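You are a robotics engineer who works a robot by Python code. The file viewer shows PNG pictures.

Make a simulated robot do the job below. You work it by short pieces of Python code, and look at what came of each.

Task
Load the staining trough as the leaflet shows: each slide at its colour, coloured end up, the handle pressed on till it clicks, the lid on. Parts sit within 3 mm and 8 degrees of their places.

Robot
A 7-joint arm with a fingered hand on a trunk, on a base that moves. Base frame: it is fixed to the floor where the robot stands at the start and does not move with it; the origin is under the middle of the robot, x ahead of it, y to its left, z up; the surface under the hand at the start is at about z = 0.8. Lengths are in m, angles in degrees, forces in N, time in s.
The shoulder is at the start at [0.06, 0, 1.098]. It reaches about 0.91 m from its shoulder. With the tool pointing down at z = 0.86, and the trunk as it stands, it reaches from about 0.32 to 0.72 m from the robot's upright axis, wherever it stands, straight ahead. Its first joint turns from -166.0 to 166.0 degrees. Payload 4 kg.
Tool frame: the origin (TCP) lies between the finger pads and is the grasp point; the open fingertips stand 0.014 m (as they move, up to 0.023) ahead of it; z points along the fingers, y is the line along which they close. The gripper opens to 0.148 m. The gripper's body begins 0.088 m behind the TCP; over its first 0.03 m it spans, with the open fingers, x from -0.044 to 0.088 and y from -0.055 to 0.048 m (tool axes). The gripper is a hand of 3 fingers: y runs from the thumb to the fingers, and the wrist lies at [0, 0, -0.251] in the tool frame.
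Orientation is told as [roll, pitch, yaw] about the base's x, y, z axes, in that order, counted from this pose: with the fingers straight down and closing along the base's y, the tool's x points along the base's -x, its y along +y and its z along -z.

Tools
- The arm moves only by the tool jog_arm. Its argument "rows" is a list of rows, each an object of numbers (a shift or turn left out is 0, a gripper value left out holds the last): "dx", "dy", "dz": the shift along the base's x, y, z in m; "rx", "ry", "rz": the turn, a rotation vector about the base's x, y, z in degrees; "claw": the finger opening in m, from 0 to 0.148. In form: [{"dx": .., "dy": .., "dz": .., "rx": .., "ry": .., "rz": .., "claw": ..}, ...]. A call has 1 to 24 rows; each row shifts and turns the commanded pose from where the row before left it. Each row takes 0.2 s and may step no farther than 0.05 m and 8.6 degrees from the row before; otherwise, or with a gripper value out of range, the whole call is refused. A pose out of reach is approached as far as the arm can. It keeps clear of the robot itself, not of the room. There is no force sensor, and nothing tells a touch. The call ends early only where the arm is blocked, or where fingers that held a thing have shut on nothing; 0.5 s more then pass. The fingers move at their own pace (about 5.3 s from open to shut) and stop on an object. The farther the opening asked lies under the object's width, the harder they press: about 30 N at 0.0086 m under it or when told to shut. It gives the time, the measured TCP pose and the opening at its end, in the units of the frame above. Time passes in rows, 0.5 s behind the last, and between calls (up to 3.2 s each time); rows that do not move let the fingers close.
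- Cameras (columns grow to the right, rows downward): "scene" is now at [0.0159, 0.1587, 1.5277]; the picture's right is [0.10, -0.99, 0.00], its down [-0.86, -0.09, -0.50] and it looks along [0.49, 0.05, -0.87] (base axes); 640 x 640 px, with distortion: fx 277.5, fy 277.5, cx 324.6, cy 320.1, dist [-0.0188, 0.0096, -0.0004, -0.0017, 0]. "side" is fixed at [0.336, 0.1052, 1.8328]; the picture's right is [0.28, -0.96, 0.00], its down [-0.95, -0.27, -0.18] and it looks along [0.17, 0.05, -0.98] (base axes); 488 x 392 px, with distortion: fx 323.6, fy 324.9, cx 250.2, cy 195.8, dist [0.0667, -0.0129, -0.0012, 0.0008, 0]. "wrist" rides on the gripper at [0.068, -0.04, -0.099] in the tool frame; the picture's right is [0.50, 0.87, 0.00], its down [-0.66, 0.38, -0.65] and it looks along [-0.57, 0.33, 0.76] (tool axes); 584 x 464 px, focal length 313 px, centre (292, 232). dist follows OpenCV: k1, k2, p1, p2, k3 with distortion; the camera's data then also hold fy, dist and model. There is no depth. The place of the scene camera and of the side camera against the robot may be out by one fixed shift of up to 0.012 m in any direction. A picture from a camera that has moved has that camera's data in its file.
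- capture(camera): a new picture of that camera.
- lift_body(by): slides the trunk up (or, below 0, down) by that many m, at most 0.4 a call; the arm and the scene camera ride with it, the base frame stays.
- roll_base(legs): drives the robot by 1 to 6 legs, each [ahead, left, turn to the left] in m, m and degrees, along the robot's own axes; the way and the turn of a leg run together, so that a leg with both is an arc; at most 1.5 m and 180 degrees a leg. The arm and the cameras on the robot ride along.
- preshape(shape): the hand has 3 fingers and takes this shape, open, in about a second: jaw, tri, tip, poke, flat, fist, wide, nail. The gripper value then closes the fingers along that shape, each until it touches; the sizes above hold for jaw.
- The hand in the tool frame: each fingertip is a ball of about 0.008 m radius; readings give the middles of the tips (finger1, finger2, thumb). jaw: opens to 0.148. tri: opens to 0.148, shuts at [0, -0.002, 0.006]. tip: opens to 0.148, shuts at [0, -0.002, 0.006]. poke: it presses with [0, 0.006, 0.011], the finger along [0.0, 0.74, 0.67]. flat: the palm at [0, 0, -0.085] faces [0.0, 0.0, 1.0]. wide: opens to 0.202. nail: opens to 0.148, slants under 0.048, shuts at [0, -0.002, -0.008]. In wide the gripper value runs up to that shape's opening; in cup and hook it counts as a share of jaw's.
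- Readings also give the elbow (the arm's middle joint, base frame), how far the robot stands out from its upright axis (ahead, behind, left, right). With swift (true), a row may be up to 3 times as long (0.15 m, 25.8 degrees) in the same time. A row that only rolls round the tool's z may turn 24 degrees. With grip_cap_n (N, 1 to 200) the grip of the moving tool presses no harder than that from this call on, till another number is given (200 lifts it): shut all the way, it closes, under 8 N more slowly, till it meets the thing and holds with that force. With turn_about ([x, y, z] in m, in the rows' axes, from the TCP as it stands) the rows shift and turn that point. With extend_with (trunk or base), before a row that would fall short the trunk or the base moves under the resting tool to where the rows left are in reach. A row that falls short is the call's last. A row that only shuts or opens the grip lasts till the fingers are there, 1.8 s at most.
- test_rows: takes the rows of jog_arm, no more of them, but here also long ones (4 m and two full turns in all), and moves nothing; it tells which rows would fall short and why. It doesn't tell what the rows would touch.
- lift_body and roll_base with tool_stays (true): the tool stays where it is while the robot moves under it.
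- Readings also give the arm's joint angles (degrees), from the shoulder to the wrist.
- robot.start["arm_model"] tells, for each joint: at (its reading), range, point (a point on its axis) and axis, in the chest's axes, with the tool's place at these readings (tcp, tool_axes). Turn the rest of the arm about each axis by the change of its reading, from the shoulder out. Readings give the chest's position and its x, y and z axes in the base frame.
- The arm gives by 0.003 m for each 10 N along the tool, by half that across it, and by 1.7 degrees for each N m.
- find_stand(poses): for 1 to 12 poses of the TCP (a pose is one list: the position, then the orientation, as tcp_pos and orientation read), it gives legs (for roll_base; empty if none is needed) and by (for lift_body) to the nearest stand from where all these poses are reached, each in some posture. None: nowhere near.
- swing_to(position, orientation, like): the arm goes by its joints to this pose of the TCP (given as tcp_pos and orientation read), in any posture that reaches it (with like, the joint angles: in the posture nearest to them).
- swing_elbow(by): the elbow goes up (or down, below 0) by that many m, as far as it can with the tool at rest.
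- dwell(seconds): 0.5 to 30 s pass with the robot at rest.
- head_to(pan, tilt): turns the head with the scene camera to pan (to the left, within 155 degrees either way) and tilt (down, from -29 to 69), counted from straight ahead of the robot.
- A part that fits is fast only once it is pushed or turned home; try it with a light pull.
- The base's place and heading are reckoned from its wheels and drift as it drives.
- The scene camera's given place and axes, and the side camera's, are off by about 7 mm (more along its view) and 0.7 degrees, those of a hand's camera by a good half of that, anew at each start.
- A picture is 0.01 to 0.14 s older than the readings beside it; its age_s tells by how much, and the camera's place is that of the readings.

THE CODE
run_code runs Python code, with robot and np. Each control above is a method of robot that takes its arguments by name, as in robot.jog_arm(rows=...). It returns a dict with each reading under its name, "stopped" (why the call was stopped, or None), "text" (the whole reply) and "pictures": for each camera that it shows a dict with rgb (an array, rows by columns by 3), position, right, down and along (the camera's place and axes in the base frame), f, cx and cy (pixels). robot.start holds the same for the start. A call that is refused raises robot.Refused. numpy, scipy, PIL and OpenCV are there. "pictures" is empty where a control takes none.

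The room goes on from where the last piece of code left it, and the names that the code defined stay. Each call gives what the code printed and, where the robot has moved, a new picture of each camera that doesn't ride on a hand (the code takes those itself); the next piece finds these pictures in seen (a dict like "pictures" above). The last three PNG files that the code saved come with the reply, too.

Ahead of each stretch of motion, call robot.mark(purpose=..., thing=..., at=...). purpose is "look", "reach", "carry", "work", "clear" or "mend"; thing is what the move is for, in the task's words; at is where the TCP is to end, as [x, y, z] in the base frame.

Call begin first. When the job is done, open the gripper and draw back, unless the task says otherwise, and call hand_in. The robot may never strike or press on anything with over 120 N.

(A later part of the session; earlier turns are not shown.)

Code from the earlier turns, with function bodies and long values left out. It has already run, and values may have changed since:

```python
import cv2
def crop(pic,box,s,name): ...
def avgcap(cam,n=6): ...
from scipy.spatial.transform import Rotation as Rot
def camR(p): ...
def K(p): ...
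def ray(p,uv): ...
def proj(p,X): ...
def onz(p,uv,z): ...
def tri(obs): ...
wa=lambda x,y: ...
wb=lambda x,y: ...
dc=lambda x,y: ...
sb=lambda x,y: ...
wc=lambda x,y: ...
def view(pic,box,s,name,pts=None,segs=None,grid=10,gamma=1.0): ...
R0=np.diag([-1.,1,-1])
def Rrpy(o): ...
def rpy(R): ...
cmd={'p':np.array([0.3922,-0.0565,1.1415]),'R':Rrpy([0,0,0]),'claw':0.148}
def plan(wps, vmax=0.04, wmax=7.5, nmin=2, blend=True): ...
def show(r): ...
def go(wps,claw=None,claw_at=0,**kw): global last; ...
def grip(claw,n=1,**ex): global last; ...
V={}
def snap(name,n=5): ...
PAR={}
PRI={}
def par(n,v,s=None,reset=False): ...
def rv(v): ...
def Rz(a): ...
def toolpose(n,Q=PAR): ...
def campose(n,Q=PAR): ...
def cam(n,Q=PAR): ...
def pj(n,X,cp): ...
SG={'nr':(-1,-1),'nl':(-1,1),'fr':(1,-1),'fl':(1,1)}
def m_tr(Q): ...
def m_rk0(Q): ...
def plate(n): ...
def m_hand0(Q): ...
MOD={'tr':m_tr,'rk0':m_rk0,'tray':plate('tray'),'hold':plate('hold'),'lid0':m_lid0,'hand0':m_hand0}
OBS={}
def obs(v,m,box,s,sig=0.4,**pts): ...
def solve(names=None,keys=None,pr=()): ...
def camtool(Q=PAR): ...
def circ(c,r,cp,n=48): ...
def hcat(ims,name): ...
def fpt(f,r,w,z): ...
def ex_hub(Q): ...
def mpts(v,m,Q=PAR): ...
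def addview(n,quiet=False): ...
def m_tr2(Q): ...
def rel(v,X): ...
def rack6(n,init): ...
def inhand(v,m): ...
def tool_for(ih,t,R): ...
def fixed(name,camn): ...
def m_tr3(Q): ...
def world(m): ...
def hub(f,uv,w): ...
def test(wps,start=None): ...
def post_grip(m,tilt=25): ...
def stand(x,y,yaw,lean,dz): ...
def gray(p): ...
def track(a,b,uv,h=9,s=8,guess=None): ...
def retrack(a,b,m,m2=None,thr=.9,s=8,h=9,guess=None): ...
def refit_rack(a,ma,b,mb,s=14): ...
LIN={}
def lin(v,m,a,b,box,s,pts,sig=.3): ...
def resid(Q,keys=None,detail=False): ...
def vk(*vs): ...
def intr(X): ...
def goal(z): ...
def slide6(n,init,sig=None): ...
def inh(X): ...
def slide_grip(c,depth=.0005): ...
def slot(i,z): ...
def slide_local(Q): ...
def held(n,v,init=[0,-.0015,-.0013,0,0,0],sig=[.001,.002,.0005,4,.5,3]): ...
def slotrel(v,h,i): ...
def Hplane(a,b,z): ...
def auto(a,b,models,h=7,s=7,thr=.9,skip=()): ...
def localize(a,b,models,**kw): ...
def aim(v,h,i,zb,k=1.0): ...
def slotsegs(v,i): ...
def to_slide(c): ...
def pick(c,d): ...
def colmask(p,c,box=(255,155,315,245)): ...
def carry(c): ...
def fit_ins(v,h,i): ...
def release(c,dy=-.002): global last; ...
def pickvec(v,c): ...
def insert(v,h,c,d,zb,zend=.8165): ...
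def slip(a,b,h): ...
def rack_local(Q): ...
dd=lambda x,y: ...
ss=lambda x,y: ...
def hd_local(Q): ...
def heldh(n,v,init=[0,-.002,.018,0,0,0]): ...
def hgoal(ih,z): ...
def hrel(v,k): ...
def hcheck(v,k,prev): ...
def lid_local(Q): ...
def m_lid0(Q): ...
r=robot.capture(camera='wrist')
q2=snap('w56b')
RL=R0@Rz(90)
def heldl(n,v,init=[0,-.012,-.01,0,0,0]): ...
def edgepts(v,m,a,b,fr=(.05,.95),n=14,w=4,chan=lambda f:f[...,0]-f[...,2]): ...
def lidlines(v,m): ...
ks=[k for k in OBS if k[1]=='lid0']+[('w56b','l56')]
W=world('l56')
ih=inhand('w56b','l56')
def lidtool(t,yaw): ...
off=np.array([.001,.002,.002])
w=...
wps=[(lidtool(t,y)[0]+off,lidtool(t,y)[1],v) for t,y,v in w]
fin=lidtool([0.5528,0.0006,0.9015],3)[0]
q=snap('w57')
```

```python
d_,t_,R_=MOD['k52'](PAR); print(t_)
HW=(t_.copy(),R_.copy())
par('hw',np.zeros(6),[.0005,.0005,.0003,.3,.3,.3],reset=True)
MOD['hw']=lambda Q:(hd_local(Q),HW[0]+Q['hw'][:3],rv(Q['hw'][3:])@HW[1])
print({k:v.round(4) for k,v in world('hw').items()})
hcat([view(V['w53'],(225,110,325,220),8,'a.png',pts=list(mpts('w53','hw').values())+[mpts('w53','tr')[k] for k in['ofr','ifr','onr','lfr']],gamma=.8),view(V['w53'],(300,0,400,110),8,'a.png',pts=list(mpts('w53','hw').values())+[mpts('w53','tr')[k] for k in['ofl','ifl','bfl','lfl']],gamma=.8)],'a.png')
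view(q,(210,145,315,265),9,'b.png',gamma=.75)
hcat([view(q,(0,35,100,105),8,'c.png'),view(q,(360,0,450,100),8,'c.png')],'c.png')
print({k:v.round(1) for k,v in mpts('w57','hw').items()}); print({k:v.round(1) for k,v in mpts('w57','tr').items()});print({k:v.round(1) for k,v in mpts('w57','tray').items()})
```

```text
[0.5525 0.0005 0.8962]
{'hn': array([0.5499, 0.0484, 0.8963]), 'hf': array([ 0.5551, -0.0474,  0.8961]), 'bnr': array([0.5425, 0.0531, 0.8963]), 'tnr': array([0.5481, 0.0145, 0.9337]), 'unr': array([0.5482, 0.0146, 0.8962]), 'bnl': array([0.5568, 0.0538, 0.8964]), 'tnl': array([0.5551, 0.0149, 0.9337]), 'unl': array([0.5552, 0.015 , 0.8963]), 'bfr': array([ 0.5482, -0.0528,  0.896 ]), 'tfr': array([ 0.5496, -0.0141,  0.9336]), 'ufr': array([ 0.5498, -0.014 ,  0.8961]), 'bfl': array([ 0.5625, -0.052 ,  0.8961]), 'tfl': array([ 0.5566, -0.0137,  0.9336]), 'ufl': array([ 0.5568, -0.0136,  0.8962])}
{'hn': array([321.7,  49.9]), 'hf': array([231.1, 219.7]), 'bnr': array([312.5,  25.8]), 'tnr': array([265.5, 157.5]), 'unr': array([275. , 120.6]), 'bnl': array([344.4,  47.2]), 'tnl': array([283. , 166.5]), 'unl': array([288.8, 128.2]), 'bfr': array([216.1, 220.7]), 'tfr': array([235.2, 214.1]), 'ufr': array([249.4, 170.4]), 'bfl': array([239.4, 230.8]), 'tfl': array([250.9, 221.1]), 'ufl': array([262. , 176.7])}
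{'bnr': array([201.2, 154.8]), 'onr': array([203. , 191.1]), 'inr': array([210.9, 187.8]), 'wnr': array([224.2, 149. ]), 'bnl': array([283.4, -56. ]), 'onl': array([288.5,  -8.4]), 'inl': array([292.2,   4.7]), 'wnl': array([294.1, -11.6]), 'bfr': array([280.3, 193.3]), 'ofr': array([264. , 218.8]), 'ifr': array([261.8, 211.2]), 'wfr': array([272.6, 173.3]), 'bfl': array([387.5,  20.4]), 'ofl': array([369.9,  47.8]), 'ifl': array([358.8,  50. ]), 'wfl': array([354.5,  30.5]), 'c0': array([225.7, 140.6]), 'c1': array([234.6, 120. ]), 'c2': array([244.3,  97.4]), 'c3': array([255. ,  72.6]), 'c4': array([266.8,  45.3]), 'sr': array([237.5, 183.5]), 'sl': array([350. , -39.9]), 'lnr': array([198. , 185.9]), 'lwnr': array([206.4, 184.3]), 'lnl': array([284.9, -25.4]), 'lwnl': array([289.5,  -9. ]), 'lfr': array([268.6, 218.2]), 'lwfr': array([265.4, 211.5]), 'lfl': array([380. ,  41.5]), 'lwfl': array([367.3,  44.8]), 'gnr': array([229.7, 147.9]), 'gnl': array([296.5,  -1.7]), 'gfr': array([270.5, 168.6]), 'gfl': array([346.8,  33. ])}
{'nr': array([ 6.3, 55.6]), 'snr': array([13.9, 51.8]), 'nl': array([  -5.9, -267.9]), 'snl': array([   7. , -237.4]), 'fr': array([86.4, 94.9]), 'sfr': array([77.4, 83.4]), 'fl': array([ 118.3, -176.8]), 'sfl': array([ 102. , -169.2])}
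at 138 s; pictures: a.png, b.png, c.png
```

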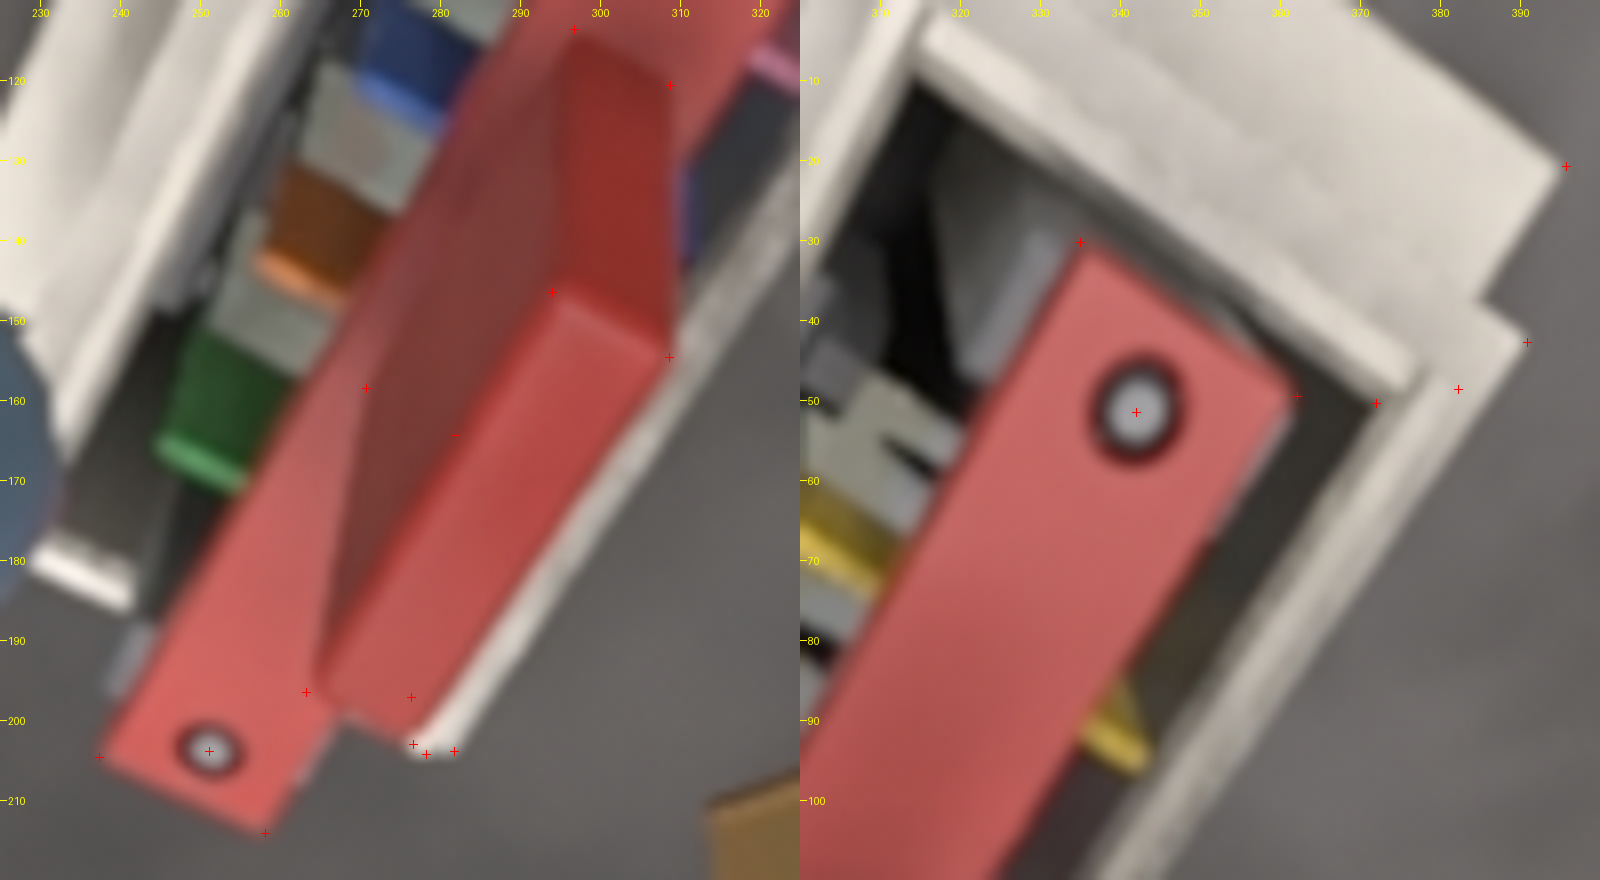

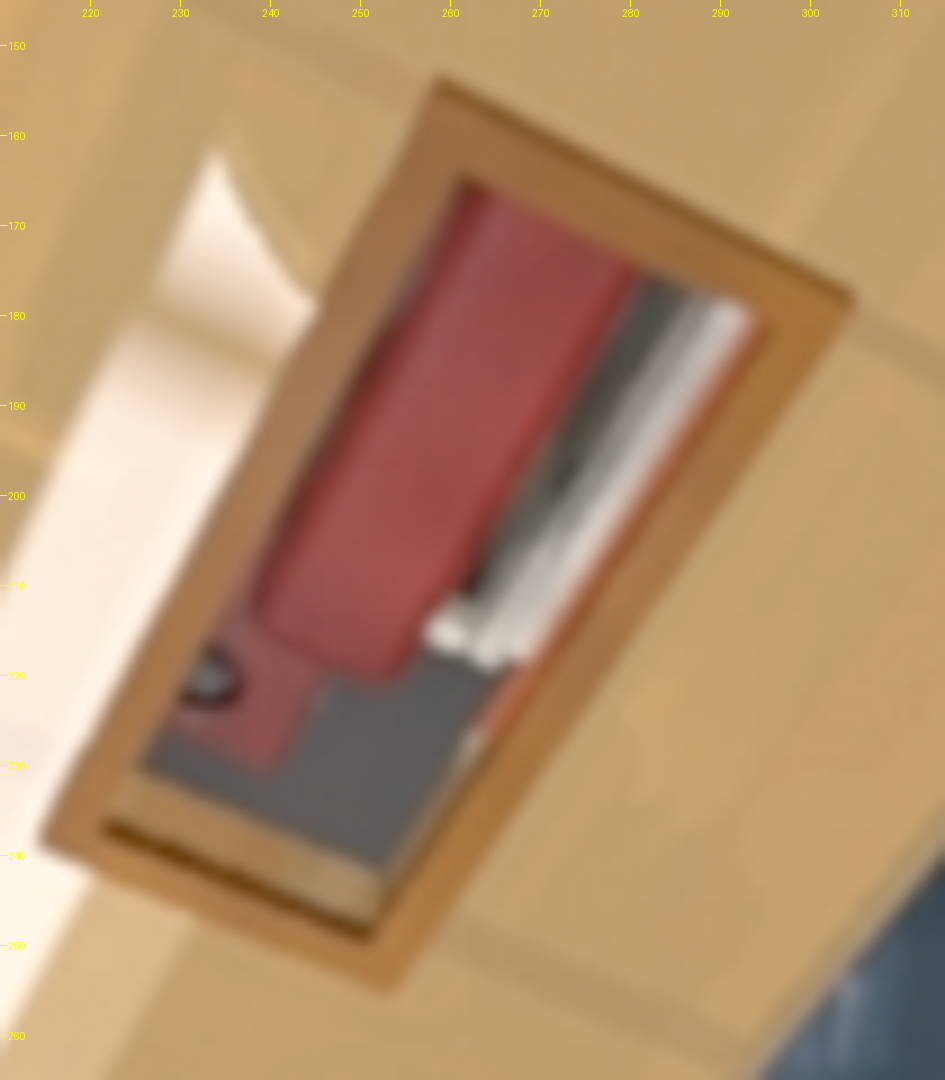

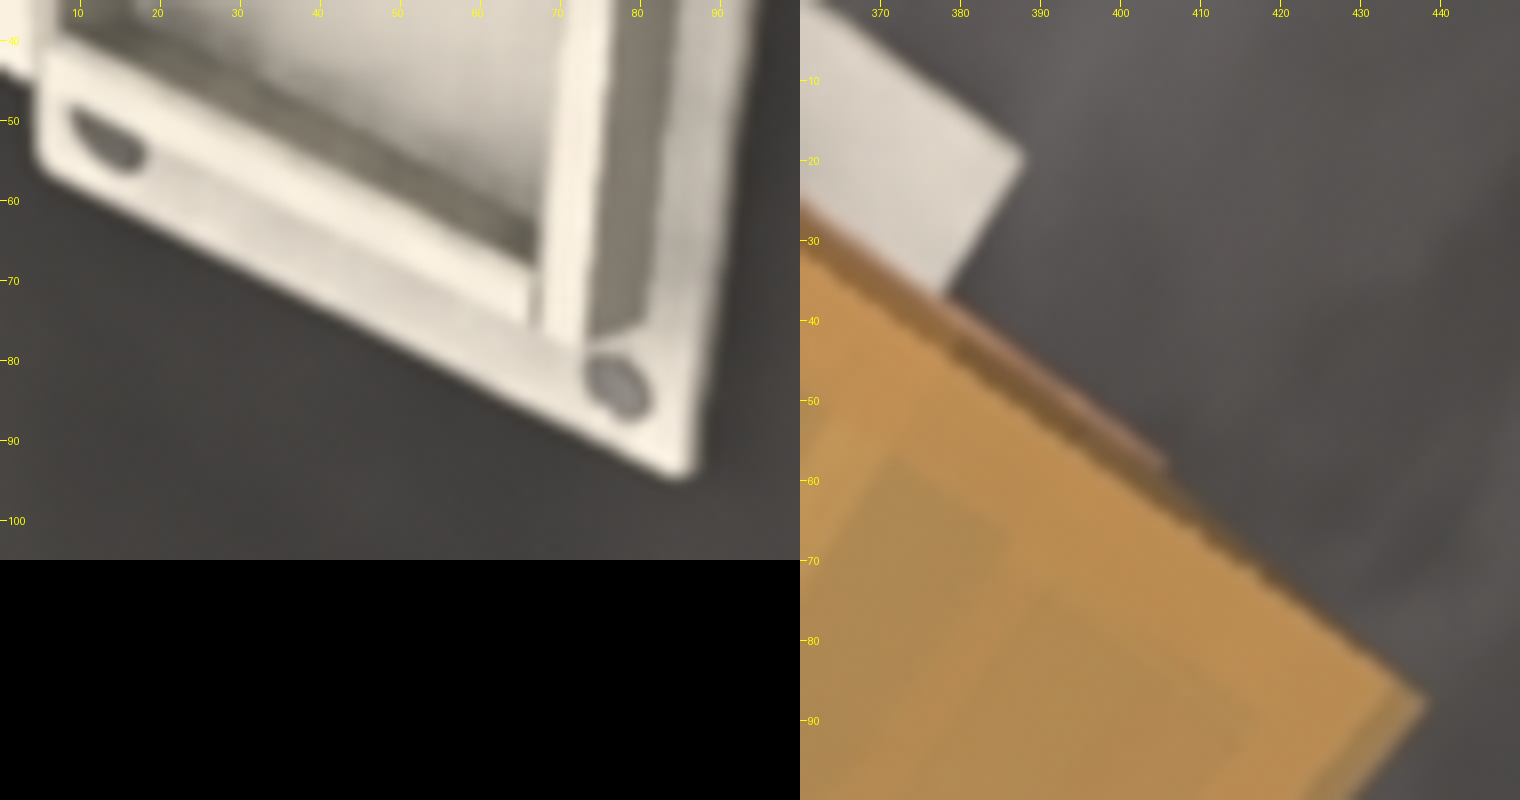

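```python
obs('w57','tr',(360-100,0),8,bfl=(1028,157))
obs('w57','tr',(210,145),9,ofr=(495,675,.8),ifr=(472,602,.8))
obs('w57','tray',(0,35),8,fr=(692,483,.7),sfr=(619,388,.5),nr=(36,172,1.5))
obs('w57','hw',(210,145),9,hf=(207,679,.5),bfl=(270,778,.7))
PRI['w57']=(np.zeros(6),np.array([.001]*3+[.1]*3))
ks=[('w57',m) for m in ['tr','tray','hw']]
solve(names=['w57'],keys=ks,pr='all'); resid(PAR,ks,True)
def lidfit(v,k,ref=('w56b','l56'),s=8):
    def ch(n): return (V[n]['fl']@np.array([.3,.59,.11])).astype(np.float32)
    A,Bm=ch(ref[0]),ch(v); o={}
    for kk,u in OBS[ref].items():
        h2=5 if kk[0] in 'sug' else 7
        c=(float(u[0]-.5),float(u[1]-.5)); Tm=cv2.getRectSubPix(A,(2*h2+1,)*2,c); S=cv2.getRectSubPix(Bm,(2*(h2+s)+1,)*2,c)
        m=cv2.matchTemplate(cv2.resize(S,None,fx=5,fy=5,interpolation=cv2.INTER_CUBIC),cv2.resize(Tm,None,fx=5,fy=5,interpolation=cv2.INTER_CUBIC),cv2.TM_CCOEFF_NORMED)
        j,i=np.unravel_index(m.argmax(),m.shape)
        if m.max()>.93: o[kk]=(u[0]+i/5-s,u[1]+j/5-s,u[2])
    OBS[(v,k)]=o; LIN.pop((v,k),None); solve(names=[k],keys=[(v,k)]); lidlines(v,k); solve(names=[k],keys=[(v,k)],pr='all'); print(list(o)); resid(PAR,[(v,k)],True)
def lrel(v,k):
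    d,t,R=MOD[k](PAR); Rr=Rz(PAR['tr'][2]); c=np.array([*PAR['tr'][:2],PAR['tr_led'][2]]); H=PAR['lid_d'][2]-PAR['lid_d'][3]
    Wh=world('hw'); tab=np.mean([Wh['t'+q] for q in SG],0)
    print('bottom-ledge',(Rr.T@(t+R@[0,0,-H]-c)*1e3).round(1),'top-tabtop',(Rr.T@(t-tab)*1e3).round(1),'rot',Rot.from_matrix(Rr.T@R).as_rotvec(degrees=True).round(2),'tool-cmd',((toolpose(v)[0]-V[v]['cmd'][0])*1e3).round(1))
lidfit('w57','l57'); lrel('w57','l57')
print({k:v.round(1) for k,v in mpts('w57','hw').items() if k[0]=='t'})
```

```text
w57 [-0.0005 -0.0005 -0.0008  0.0123 -0.067  -0.0714] +- [0.0002 0.0003 0.0003 0.0929 0.0882 0.0677]
cost 4.0 22
w57 tr rms 0.33 mean [ 0.12 -0.21] worst ofr [-0.07 -0.68]
w57 tray rms 0.65 mean [ 0.45 -0.22] worst nr [ 1.47 -0.58]
w57 hw rms 0.51 mean [-0.26 -0.04] worst hf [-0.93 -0.07]
cost 26.1 26
l57 [ 0.0024 -0.0145 -0.0094 -0.5625 -3.3417  0.7109] +- [0.0001 0.     0.0001 0.0845 0.2294 0.0593]
cost 28.8 55
['fl', 'bfl', 'nr', 'fr', 'snl', 'sfr', 'unl', 'ufl', 'gnr', 'gfr']
w57 l57 rms 2.41 mean [-0.73 -0.76] worst bfl [-7.57 -7.6 ]
w57 l57 nr nl 0.07 0.09
w57 l57 fr fl -0.09 0.07
w57 l57 nr fr -0.02 0.23
bottom-ledge [-0.4  1.  44.7] top-tabtop [ 0.1  1.  12.5] rot [ 0.29 -0.03 -0.6 ] tool-cmd [-0.7 -0.9 -2.5]
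{'tnr': array([267.1, 158.1]), 'tnl': array([284.7, 167.1]), 'tfr': array([236.5, 214.9]), 'tfl': array([252.3, 221.9])}
at 138 s; pictures: none, as the robot has not moved
```

```python
OBS[('w56b','l56')].pop('bfl'); OBS[('w57','l57')].pop('bfl'); solve(names=['l57'],keys=[('w57','l57')],pr='all')
def lid_cmd(v,k,h):
    ih=inhand(v,k); H=PAR['lid_d'][2]-PAR['lid_d'][3]
    pt,Rt=tool_for(ih,[*PAR['tr'][:2],PAR['tr_led'][2]+H+h],Rz(PAR['tr'][2])); p0,R0_=toolpose(v)
    return cmd['p']+pt-p0, Rt@R0_.T@cmd['R']
pp,RR=lid_cmd('w57','l57',0.012); print(pp,rpy(RR))
go([(np.array([pp[0],pp[1],cmd['p'][2]-0.006]),RR,0.006),(pp,RR,0.009)])
q=snap('w58'); addview('w58'); heldl('l58','w58',list(PAR['l57']))
localize('w57','w58',['tr','tray'],skip=['ofr','ifr','nr']); lidfit('w58','l58',('w57','l57'),s=5); lrel('w58','l58')
view(q,(0,0,584,464),2,'a.png',grid=50,pts=[mpts('w58','hw')['t'+k] for k in SG]+[mpts('w58','tr')[k] for k in ['bfl','lfl','ofl','onl','lnr','onr']])
view(q,(210,145,315,275),8,'b.png',gamma=.75,pts=[mpts('w58','hw')['t'+k] for k in SG])
```

```text
l57 [ 0.0024 -0.0145 -0.0095 -0.5383 -3.0903  0.7099] +- [0.0001 0.     0.0001 0.0844 0.2294 0.0588]
cost 4.7 53
[ 0.5676 -0.0003  0.9057] [ -3.1575   0.3522 -87.6584]
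stopped None t 138.9 tcp [0.5676, -0.0036, 0.9051] [-3.2, 0.3, -87.9] cmd [ 0.5676 -0.0003  0.9057] [ -3.16   0.35 -87.66] open 0.0566 tips [[0.0191, 0.0162, 0.0029], [-0.0167, 0.0156, 0.0031], [0.0001, -0.0434, 0.0064]] q [-30.2, 50.6, -47.5, 88.2, 39.6, 62.9, -29.8] chest [-0.0006, 0.0002, 1.0984]
w58 cam in cmd tool [ 0.0667 -0.039  -0.0975] first-last 9.81
w58 cam-cmd [-0.2 -1.8 -1.9] read-cmd [-0.  -3.3 -0.6] [ -3.24   0.33 -87.81]
cost 0.5 12
cost 0.4 12
w58 [ 0.0002 -0.0003  0.0001 -0.0045 -0.0031 -0.0153] [['bfl'], ['fr', 'sfr']]
w58 tr rms 0.03 mean [0.01 0.05] worst bfl [0.01 0.05]
w58 tray rms 0.28 mean [-0.13 -0.08] worst fr [-0.44 -0.27]
cost 3.8 18
l58 [ 0.0025 -0.015  -0.0094 -0.9076 -3.0485  0.6409] +- [0.0001 0.     0.0001 0.09   0.2444 0.061 ]
cost 4.5 47
['fl', 'nr', 'fr', 'unl', 'ufl', 'gnr']
w58 l58 rms 0.34 mean [ 0.05 -0.02] worst nr [0.67 0.1 ]
w58 l58 nr nl 0.02 0.07
w58 l58 fr fl 0.01 0.05
w58 l58 nr fr -0.04 0.12
bottom-ledge [ 0.2 -1.  14. ] top-tabtop [  0.9  -0.5 -18.2] rot [-0.54  0.19 -0.17] tool-cmd [ 0.1 -1.6 -0.5]
at 139 s; pictures: scene, side, a.png, b.png
```

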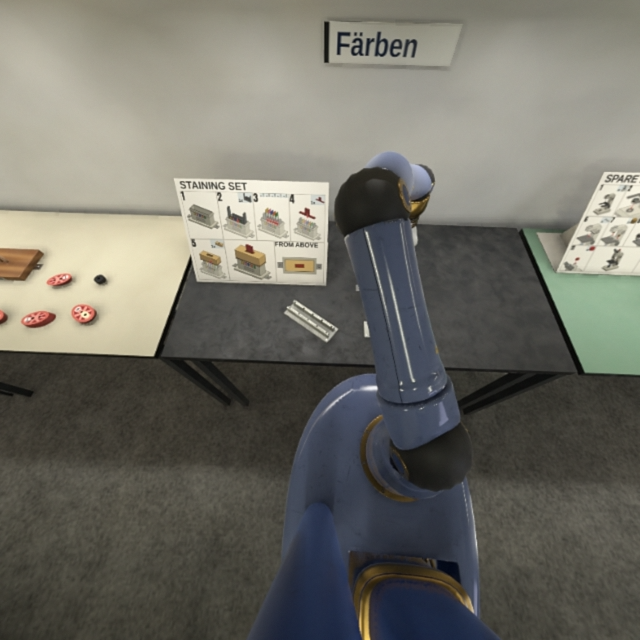

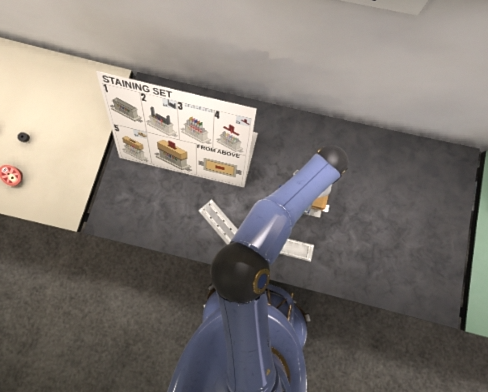

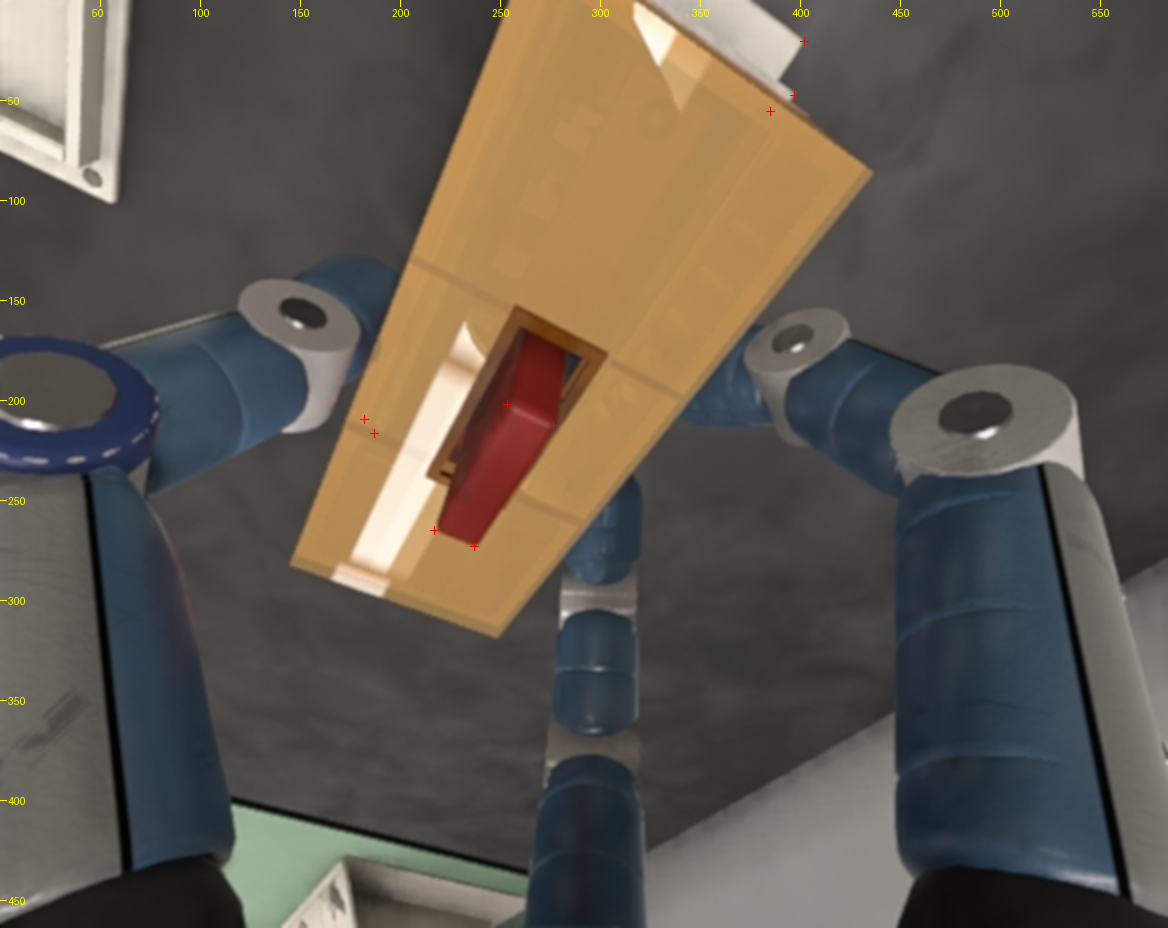

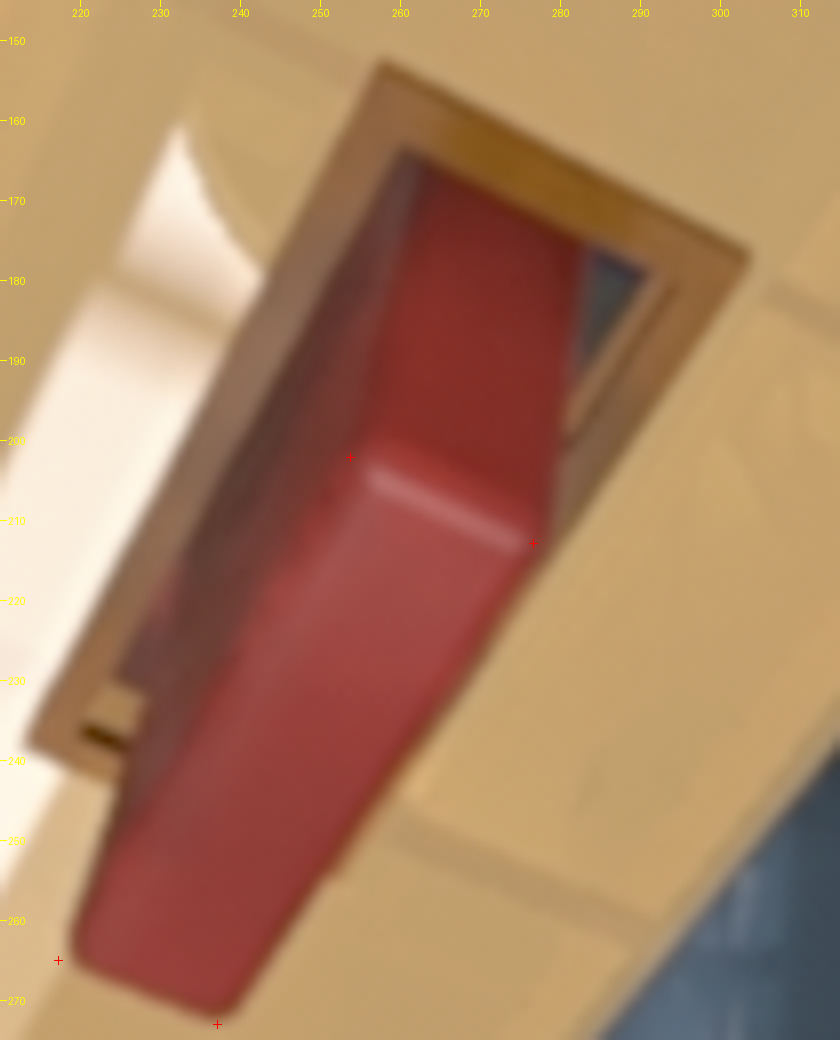

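```python
pp,RR=lid_cmd('w58','l58',-0.0005); pp[1]-=0.0003
RR=Rot.from_matrix([RR,RR,cmd['R']]).mean().as_matrix(); print(pp,rpy(RR))
go([(np.array([pp[0],pp[1],cmd['p'][2]-0.002]),RR,0.004),(pp,RR,0.004)])
q=snap('w59'); addview('w59'); heldl('l59','w59',list(PAR['l58']))
localize('w58','w59',['tr','tray']); lidfit('w59','l59',('w58','l58'),s=6); lrel('w59','l59')
view(q,(0,0,584,464),2,'a.png',grid=50,pts=[mpts('w59','hw')['t'+k] for k in SG]+[mpts('w59','tr')[k] for k in ['bfl','lfl']])
view(q,(330,0,450,100),8,'b.png',gamma=.75,pts=[mpts('w59','tr')[k] for k in ['bfl','lfl']])
```

```text
[0.5673 0.0001 0.8913] [ -3.0377   0.7142 -87.5435]
stopped None t 140.2 tcp [0.5661, -0.0006, 0.8913] [-2.9, 0.6, -87.5] cmd [0.5673 0.0001 0.8913] [ -3.04   0.71 -87.54] open 0.0566 tips [[0.0191, 0.0162, 0.0029], [-0.0167, 0.0156, 0.0031], [0.0, -0.0432, 0.006]] q [-29.8, 51.2, -46.4, 89.3, 40.6, 60.8, -30.8] chest [-0.0007, 0.0002, 1.0985]
w59 cam in cmd tool [ 0.0679 -0.0414 -0.0994] first-last 3.84
w59 cam-cmd [-1.6 -0.6  0.4] read-cmd [-1.2 -0.7  0. ] [ -2.95   0.66 -87.52]
cost 0.6 12
cost 0.7 12
w59 [ 0.0005 -0.0003  0.0008 -0.0046  0.0015 -0.0334] [['bfl'], ['fr', 'sfr']]
w59 tr rms 0.08 mean [0.07 0.09] worst bfl [0.07 0.09]
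w59 tray rms 0.18 mean [-0.1  -0.09] worst fr [-0.19 -0.28]
cost 3.1 18
l59 [ 0.0026 -0.0152 -0.01   -0.5896 -3.2082  0.725 ] +- [0.0001 0.0001 0.0001 0.0979 0.2416 0.0672]
cost 16.6 47
['fl', 'nr', 'fr', 'unl', 'ufl', 'gnr']
w59 l59 rms 0.51 mean [-0.14  0.03] worst gnr [-0.9   0.53]
w59 l59 nr nl -0.1 0.68
w59 l59 fr fl 0.03 0.17
w59 l59 nr fr 0.04 0.12
bottom-ledge [-0.3  0.9  1.5] top-tabtop [  0.1   1.  -30.7] rot [ 0.11 -0.27  0.18] tool-cmd [-0.2 -0.7  0.9]
at 140 s; pictures: scene, side, a.png, b.png
```

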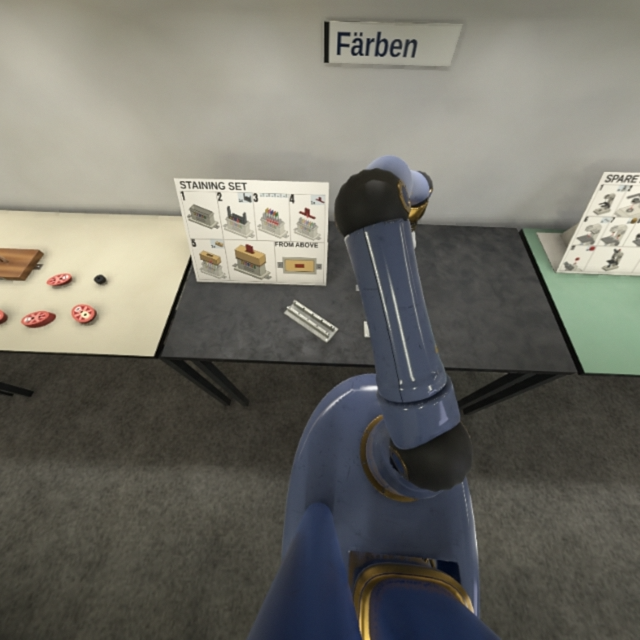

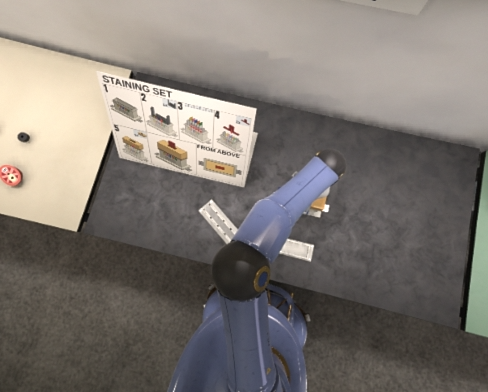

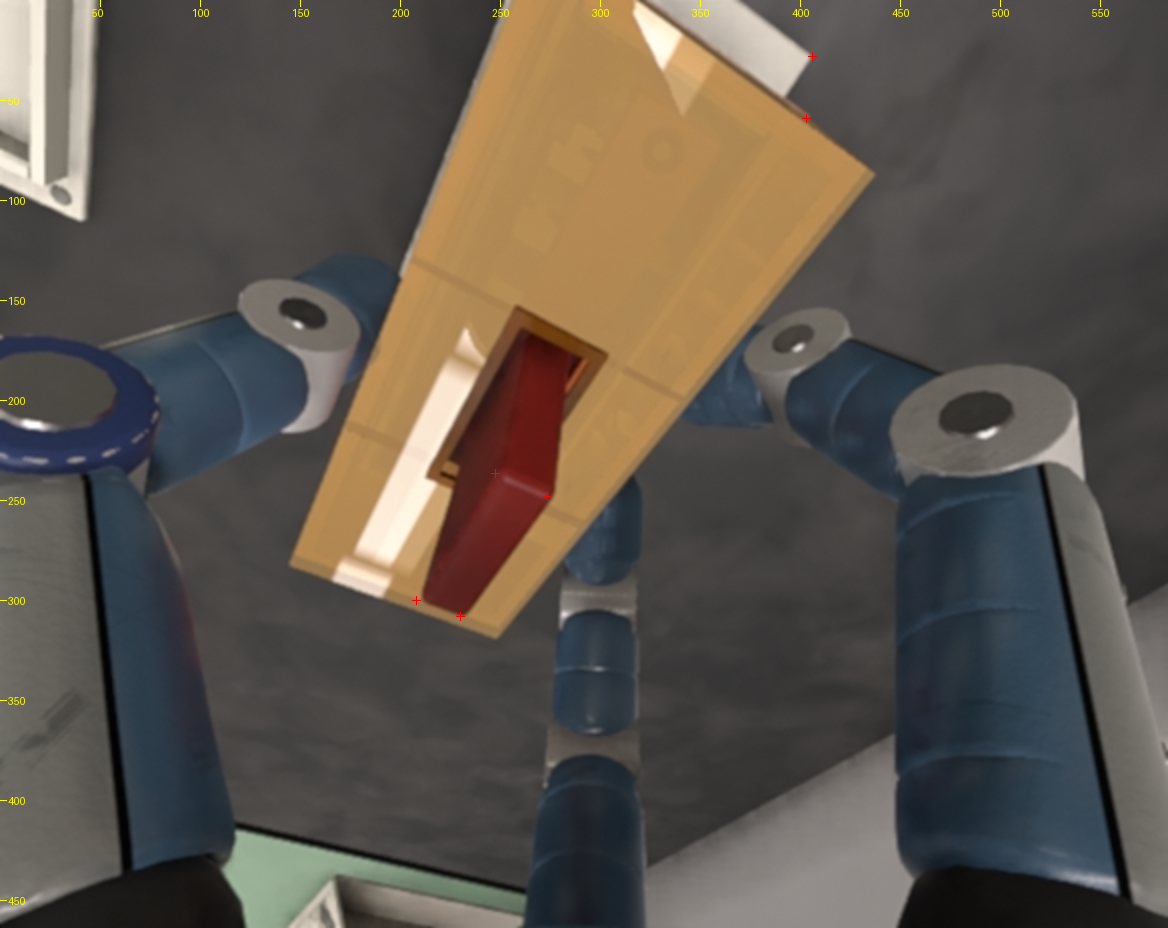

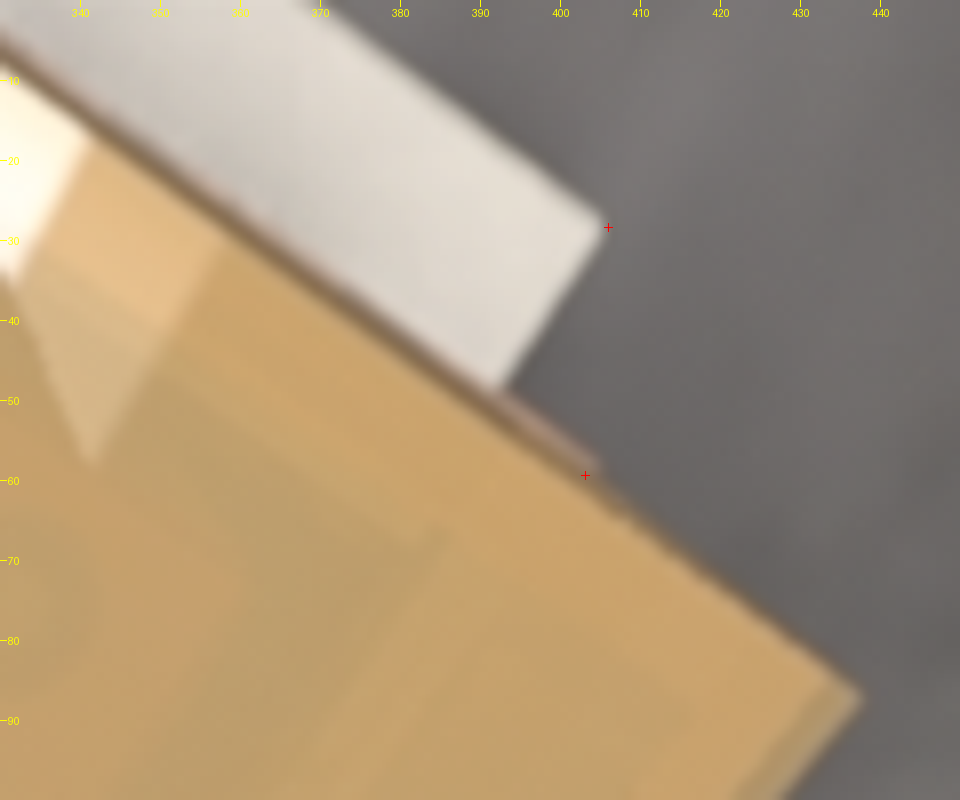

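```python
tgt=cmd['p']+[0.0002,-0.0003,-0.0045]
robot.mark(purpose='work',thing='lid',at=[float(x) for x in tgt])
go([(tgt,None,0.005)])
q=snap('w60'); addview('w60'); heldl('l60','w60',list(PAR['l59']))
localize('w59','w60',['tr','tray']); PRI['w60']=(np.zeros(6),np.array([.001,.001,.003]+[.1]*3)); solve(names=['w60'],keys=[('w60','tr'),('w60','tray')],pr='all')
lidfit('w60','l60',('w59','l59'),s=6); lrel('w60','l60')
view(q,(0,0,584,464),2,'a.png',grid=50,pts=[mpts('w60','hw')['t'+k] for k in SG]+[mpts('w60','tr')[k] for k in ['bfl','lfl']])
```

```text
stopped None t 140.8 tcp [0.5673, -0.0008, 0.8895] [-3.1, 0.6, -87.5] cmd [ 0.5675 -0.0002  0.8868] [ -3.04   0.71 -87.54] open 0.0579 tips [[0.0189, 0.0151, 0.0013], [-0.0174, 0.0146, 0.0019], [-0.0003, -0.0434, 0.0058]] q [-30.1, 52.1, -47.4, 88.8, 41.7, 61.5, -31.3] chest [-0.0004, 0.0006, 1.0987]
w60 cam in cmd tool [ 0.0673 -0.0398 -0.1025] first-last 2.44
w60 cam-cmd [-0.  -1.2  3.2] read-cmd [-0.2 -0.6  2.7] [ -3.07   0.67 -87.51]
cost 3.2 12
cost 3.3 12
w60 [ 0.0003 -0.0003  0.0026 -0.0089  0.02   -0.0463] [['bfl'], ['fr', 'sfr']]
w60 tr rms 0.12 mean [0.13 0.1 ] worst bfl [0.13 0.1 ]
w60 tray rms 0.33 mean [-0.24 -0.12] worst fr [-0.45 -0.44]
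w60 [ 0.0003 -0.0003  0.0027 -0.0001 -0.0036 -0.0404] +- [0.0002 0.0002 0.0004 0.0983 0.0979 0.0614]
cost 1.0 12
cost 3.0 18
l60 [ 0.0028 -0.0157 -0.0107 -0.8605 -3.1267  0.5409] +- [0.0001 0.     0.0001 0.0864 0.2341 0.0597]
cost 4.1 47
['fl', 'nr', 'fr', 'unl', 'ufl', 'gnr']
w60 l60 rms 0.31 mean [0.03 0.03] worst nr [0.68 0.08]
w60 l60 nr nl 0.02 0.15
w60 l60 fr fl 0.02 0.09
w60 l60 nr fr 0.01 0.13
bottom-ledge [-0.2  0.5  1.1] top-tabtop [  0.2   0.8 -31.1] rot [-0.17 -0.07  0.  ] tool-cmd [ 0.2 -0.7  4.2]
at 141 s; pictures: scene, side, a.png
```

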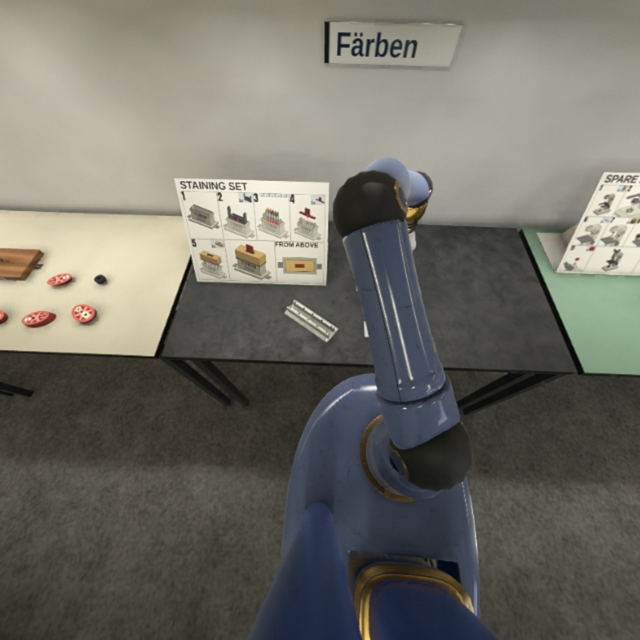

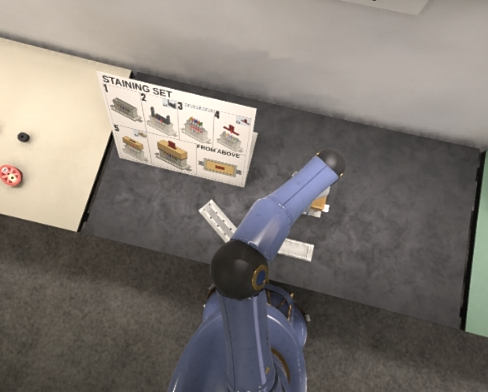

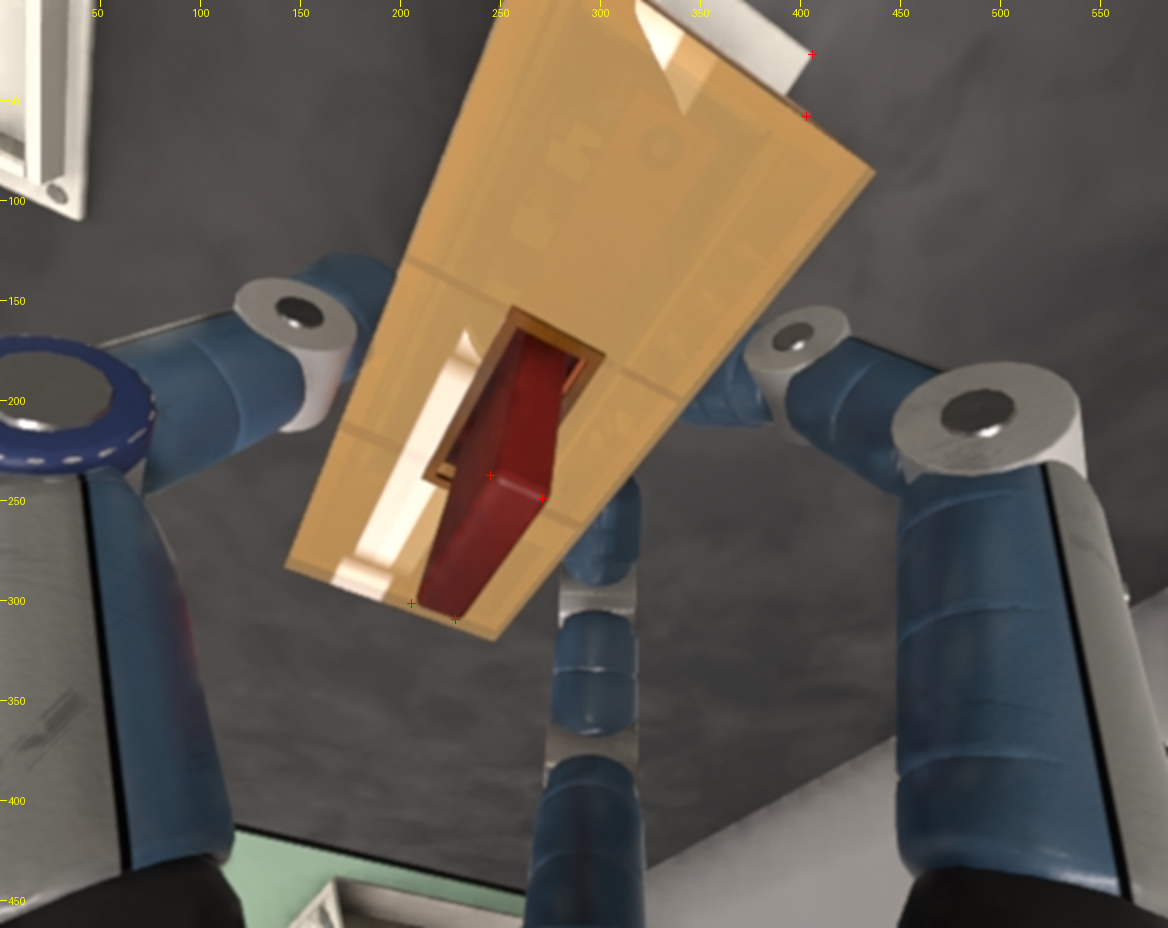

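```python
s=fixed('s60','scene'); d=fixed('d60','side')
view(s,(170,172,335,290),9,'a.png',grid=0)
view(d,(95,68,260,192),9,'b.png',grid=0)
```

```text
scene noise 0.5592095455668856
side noise 0.5827049936883114
at 141 s; pictures: a.png, b.png
```

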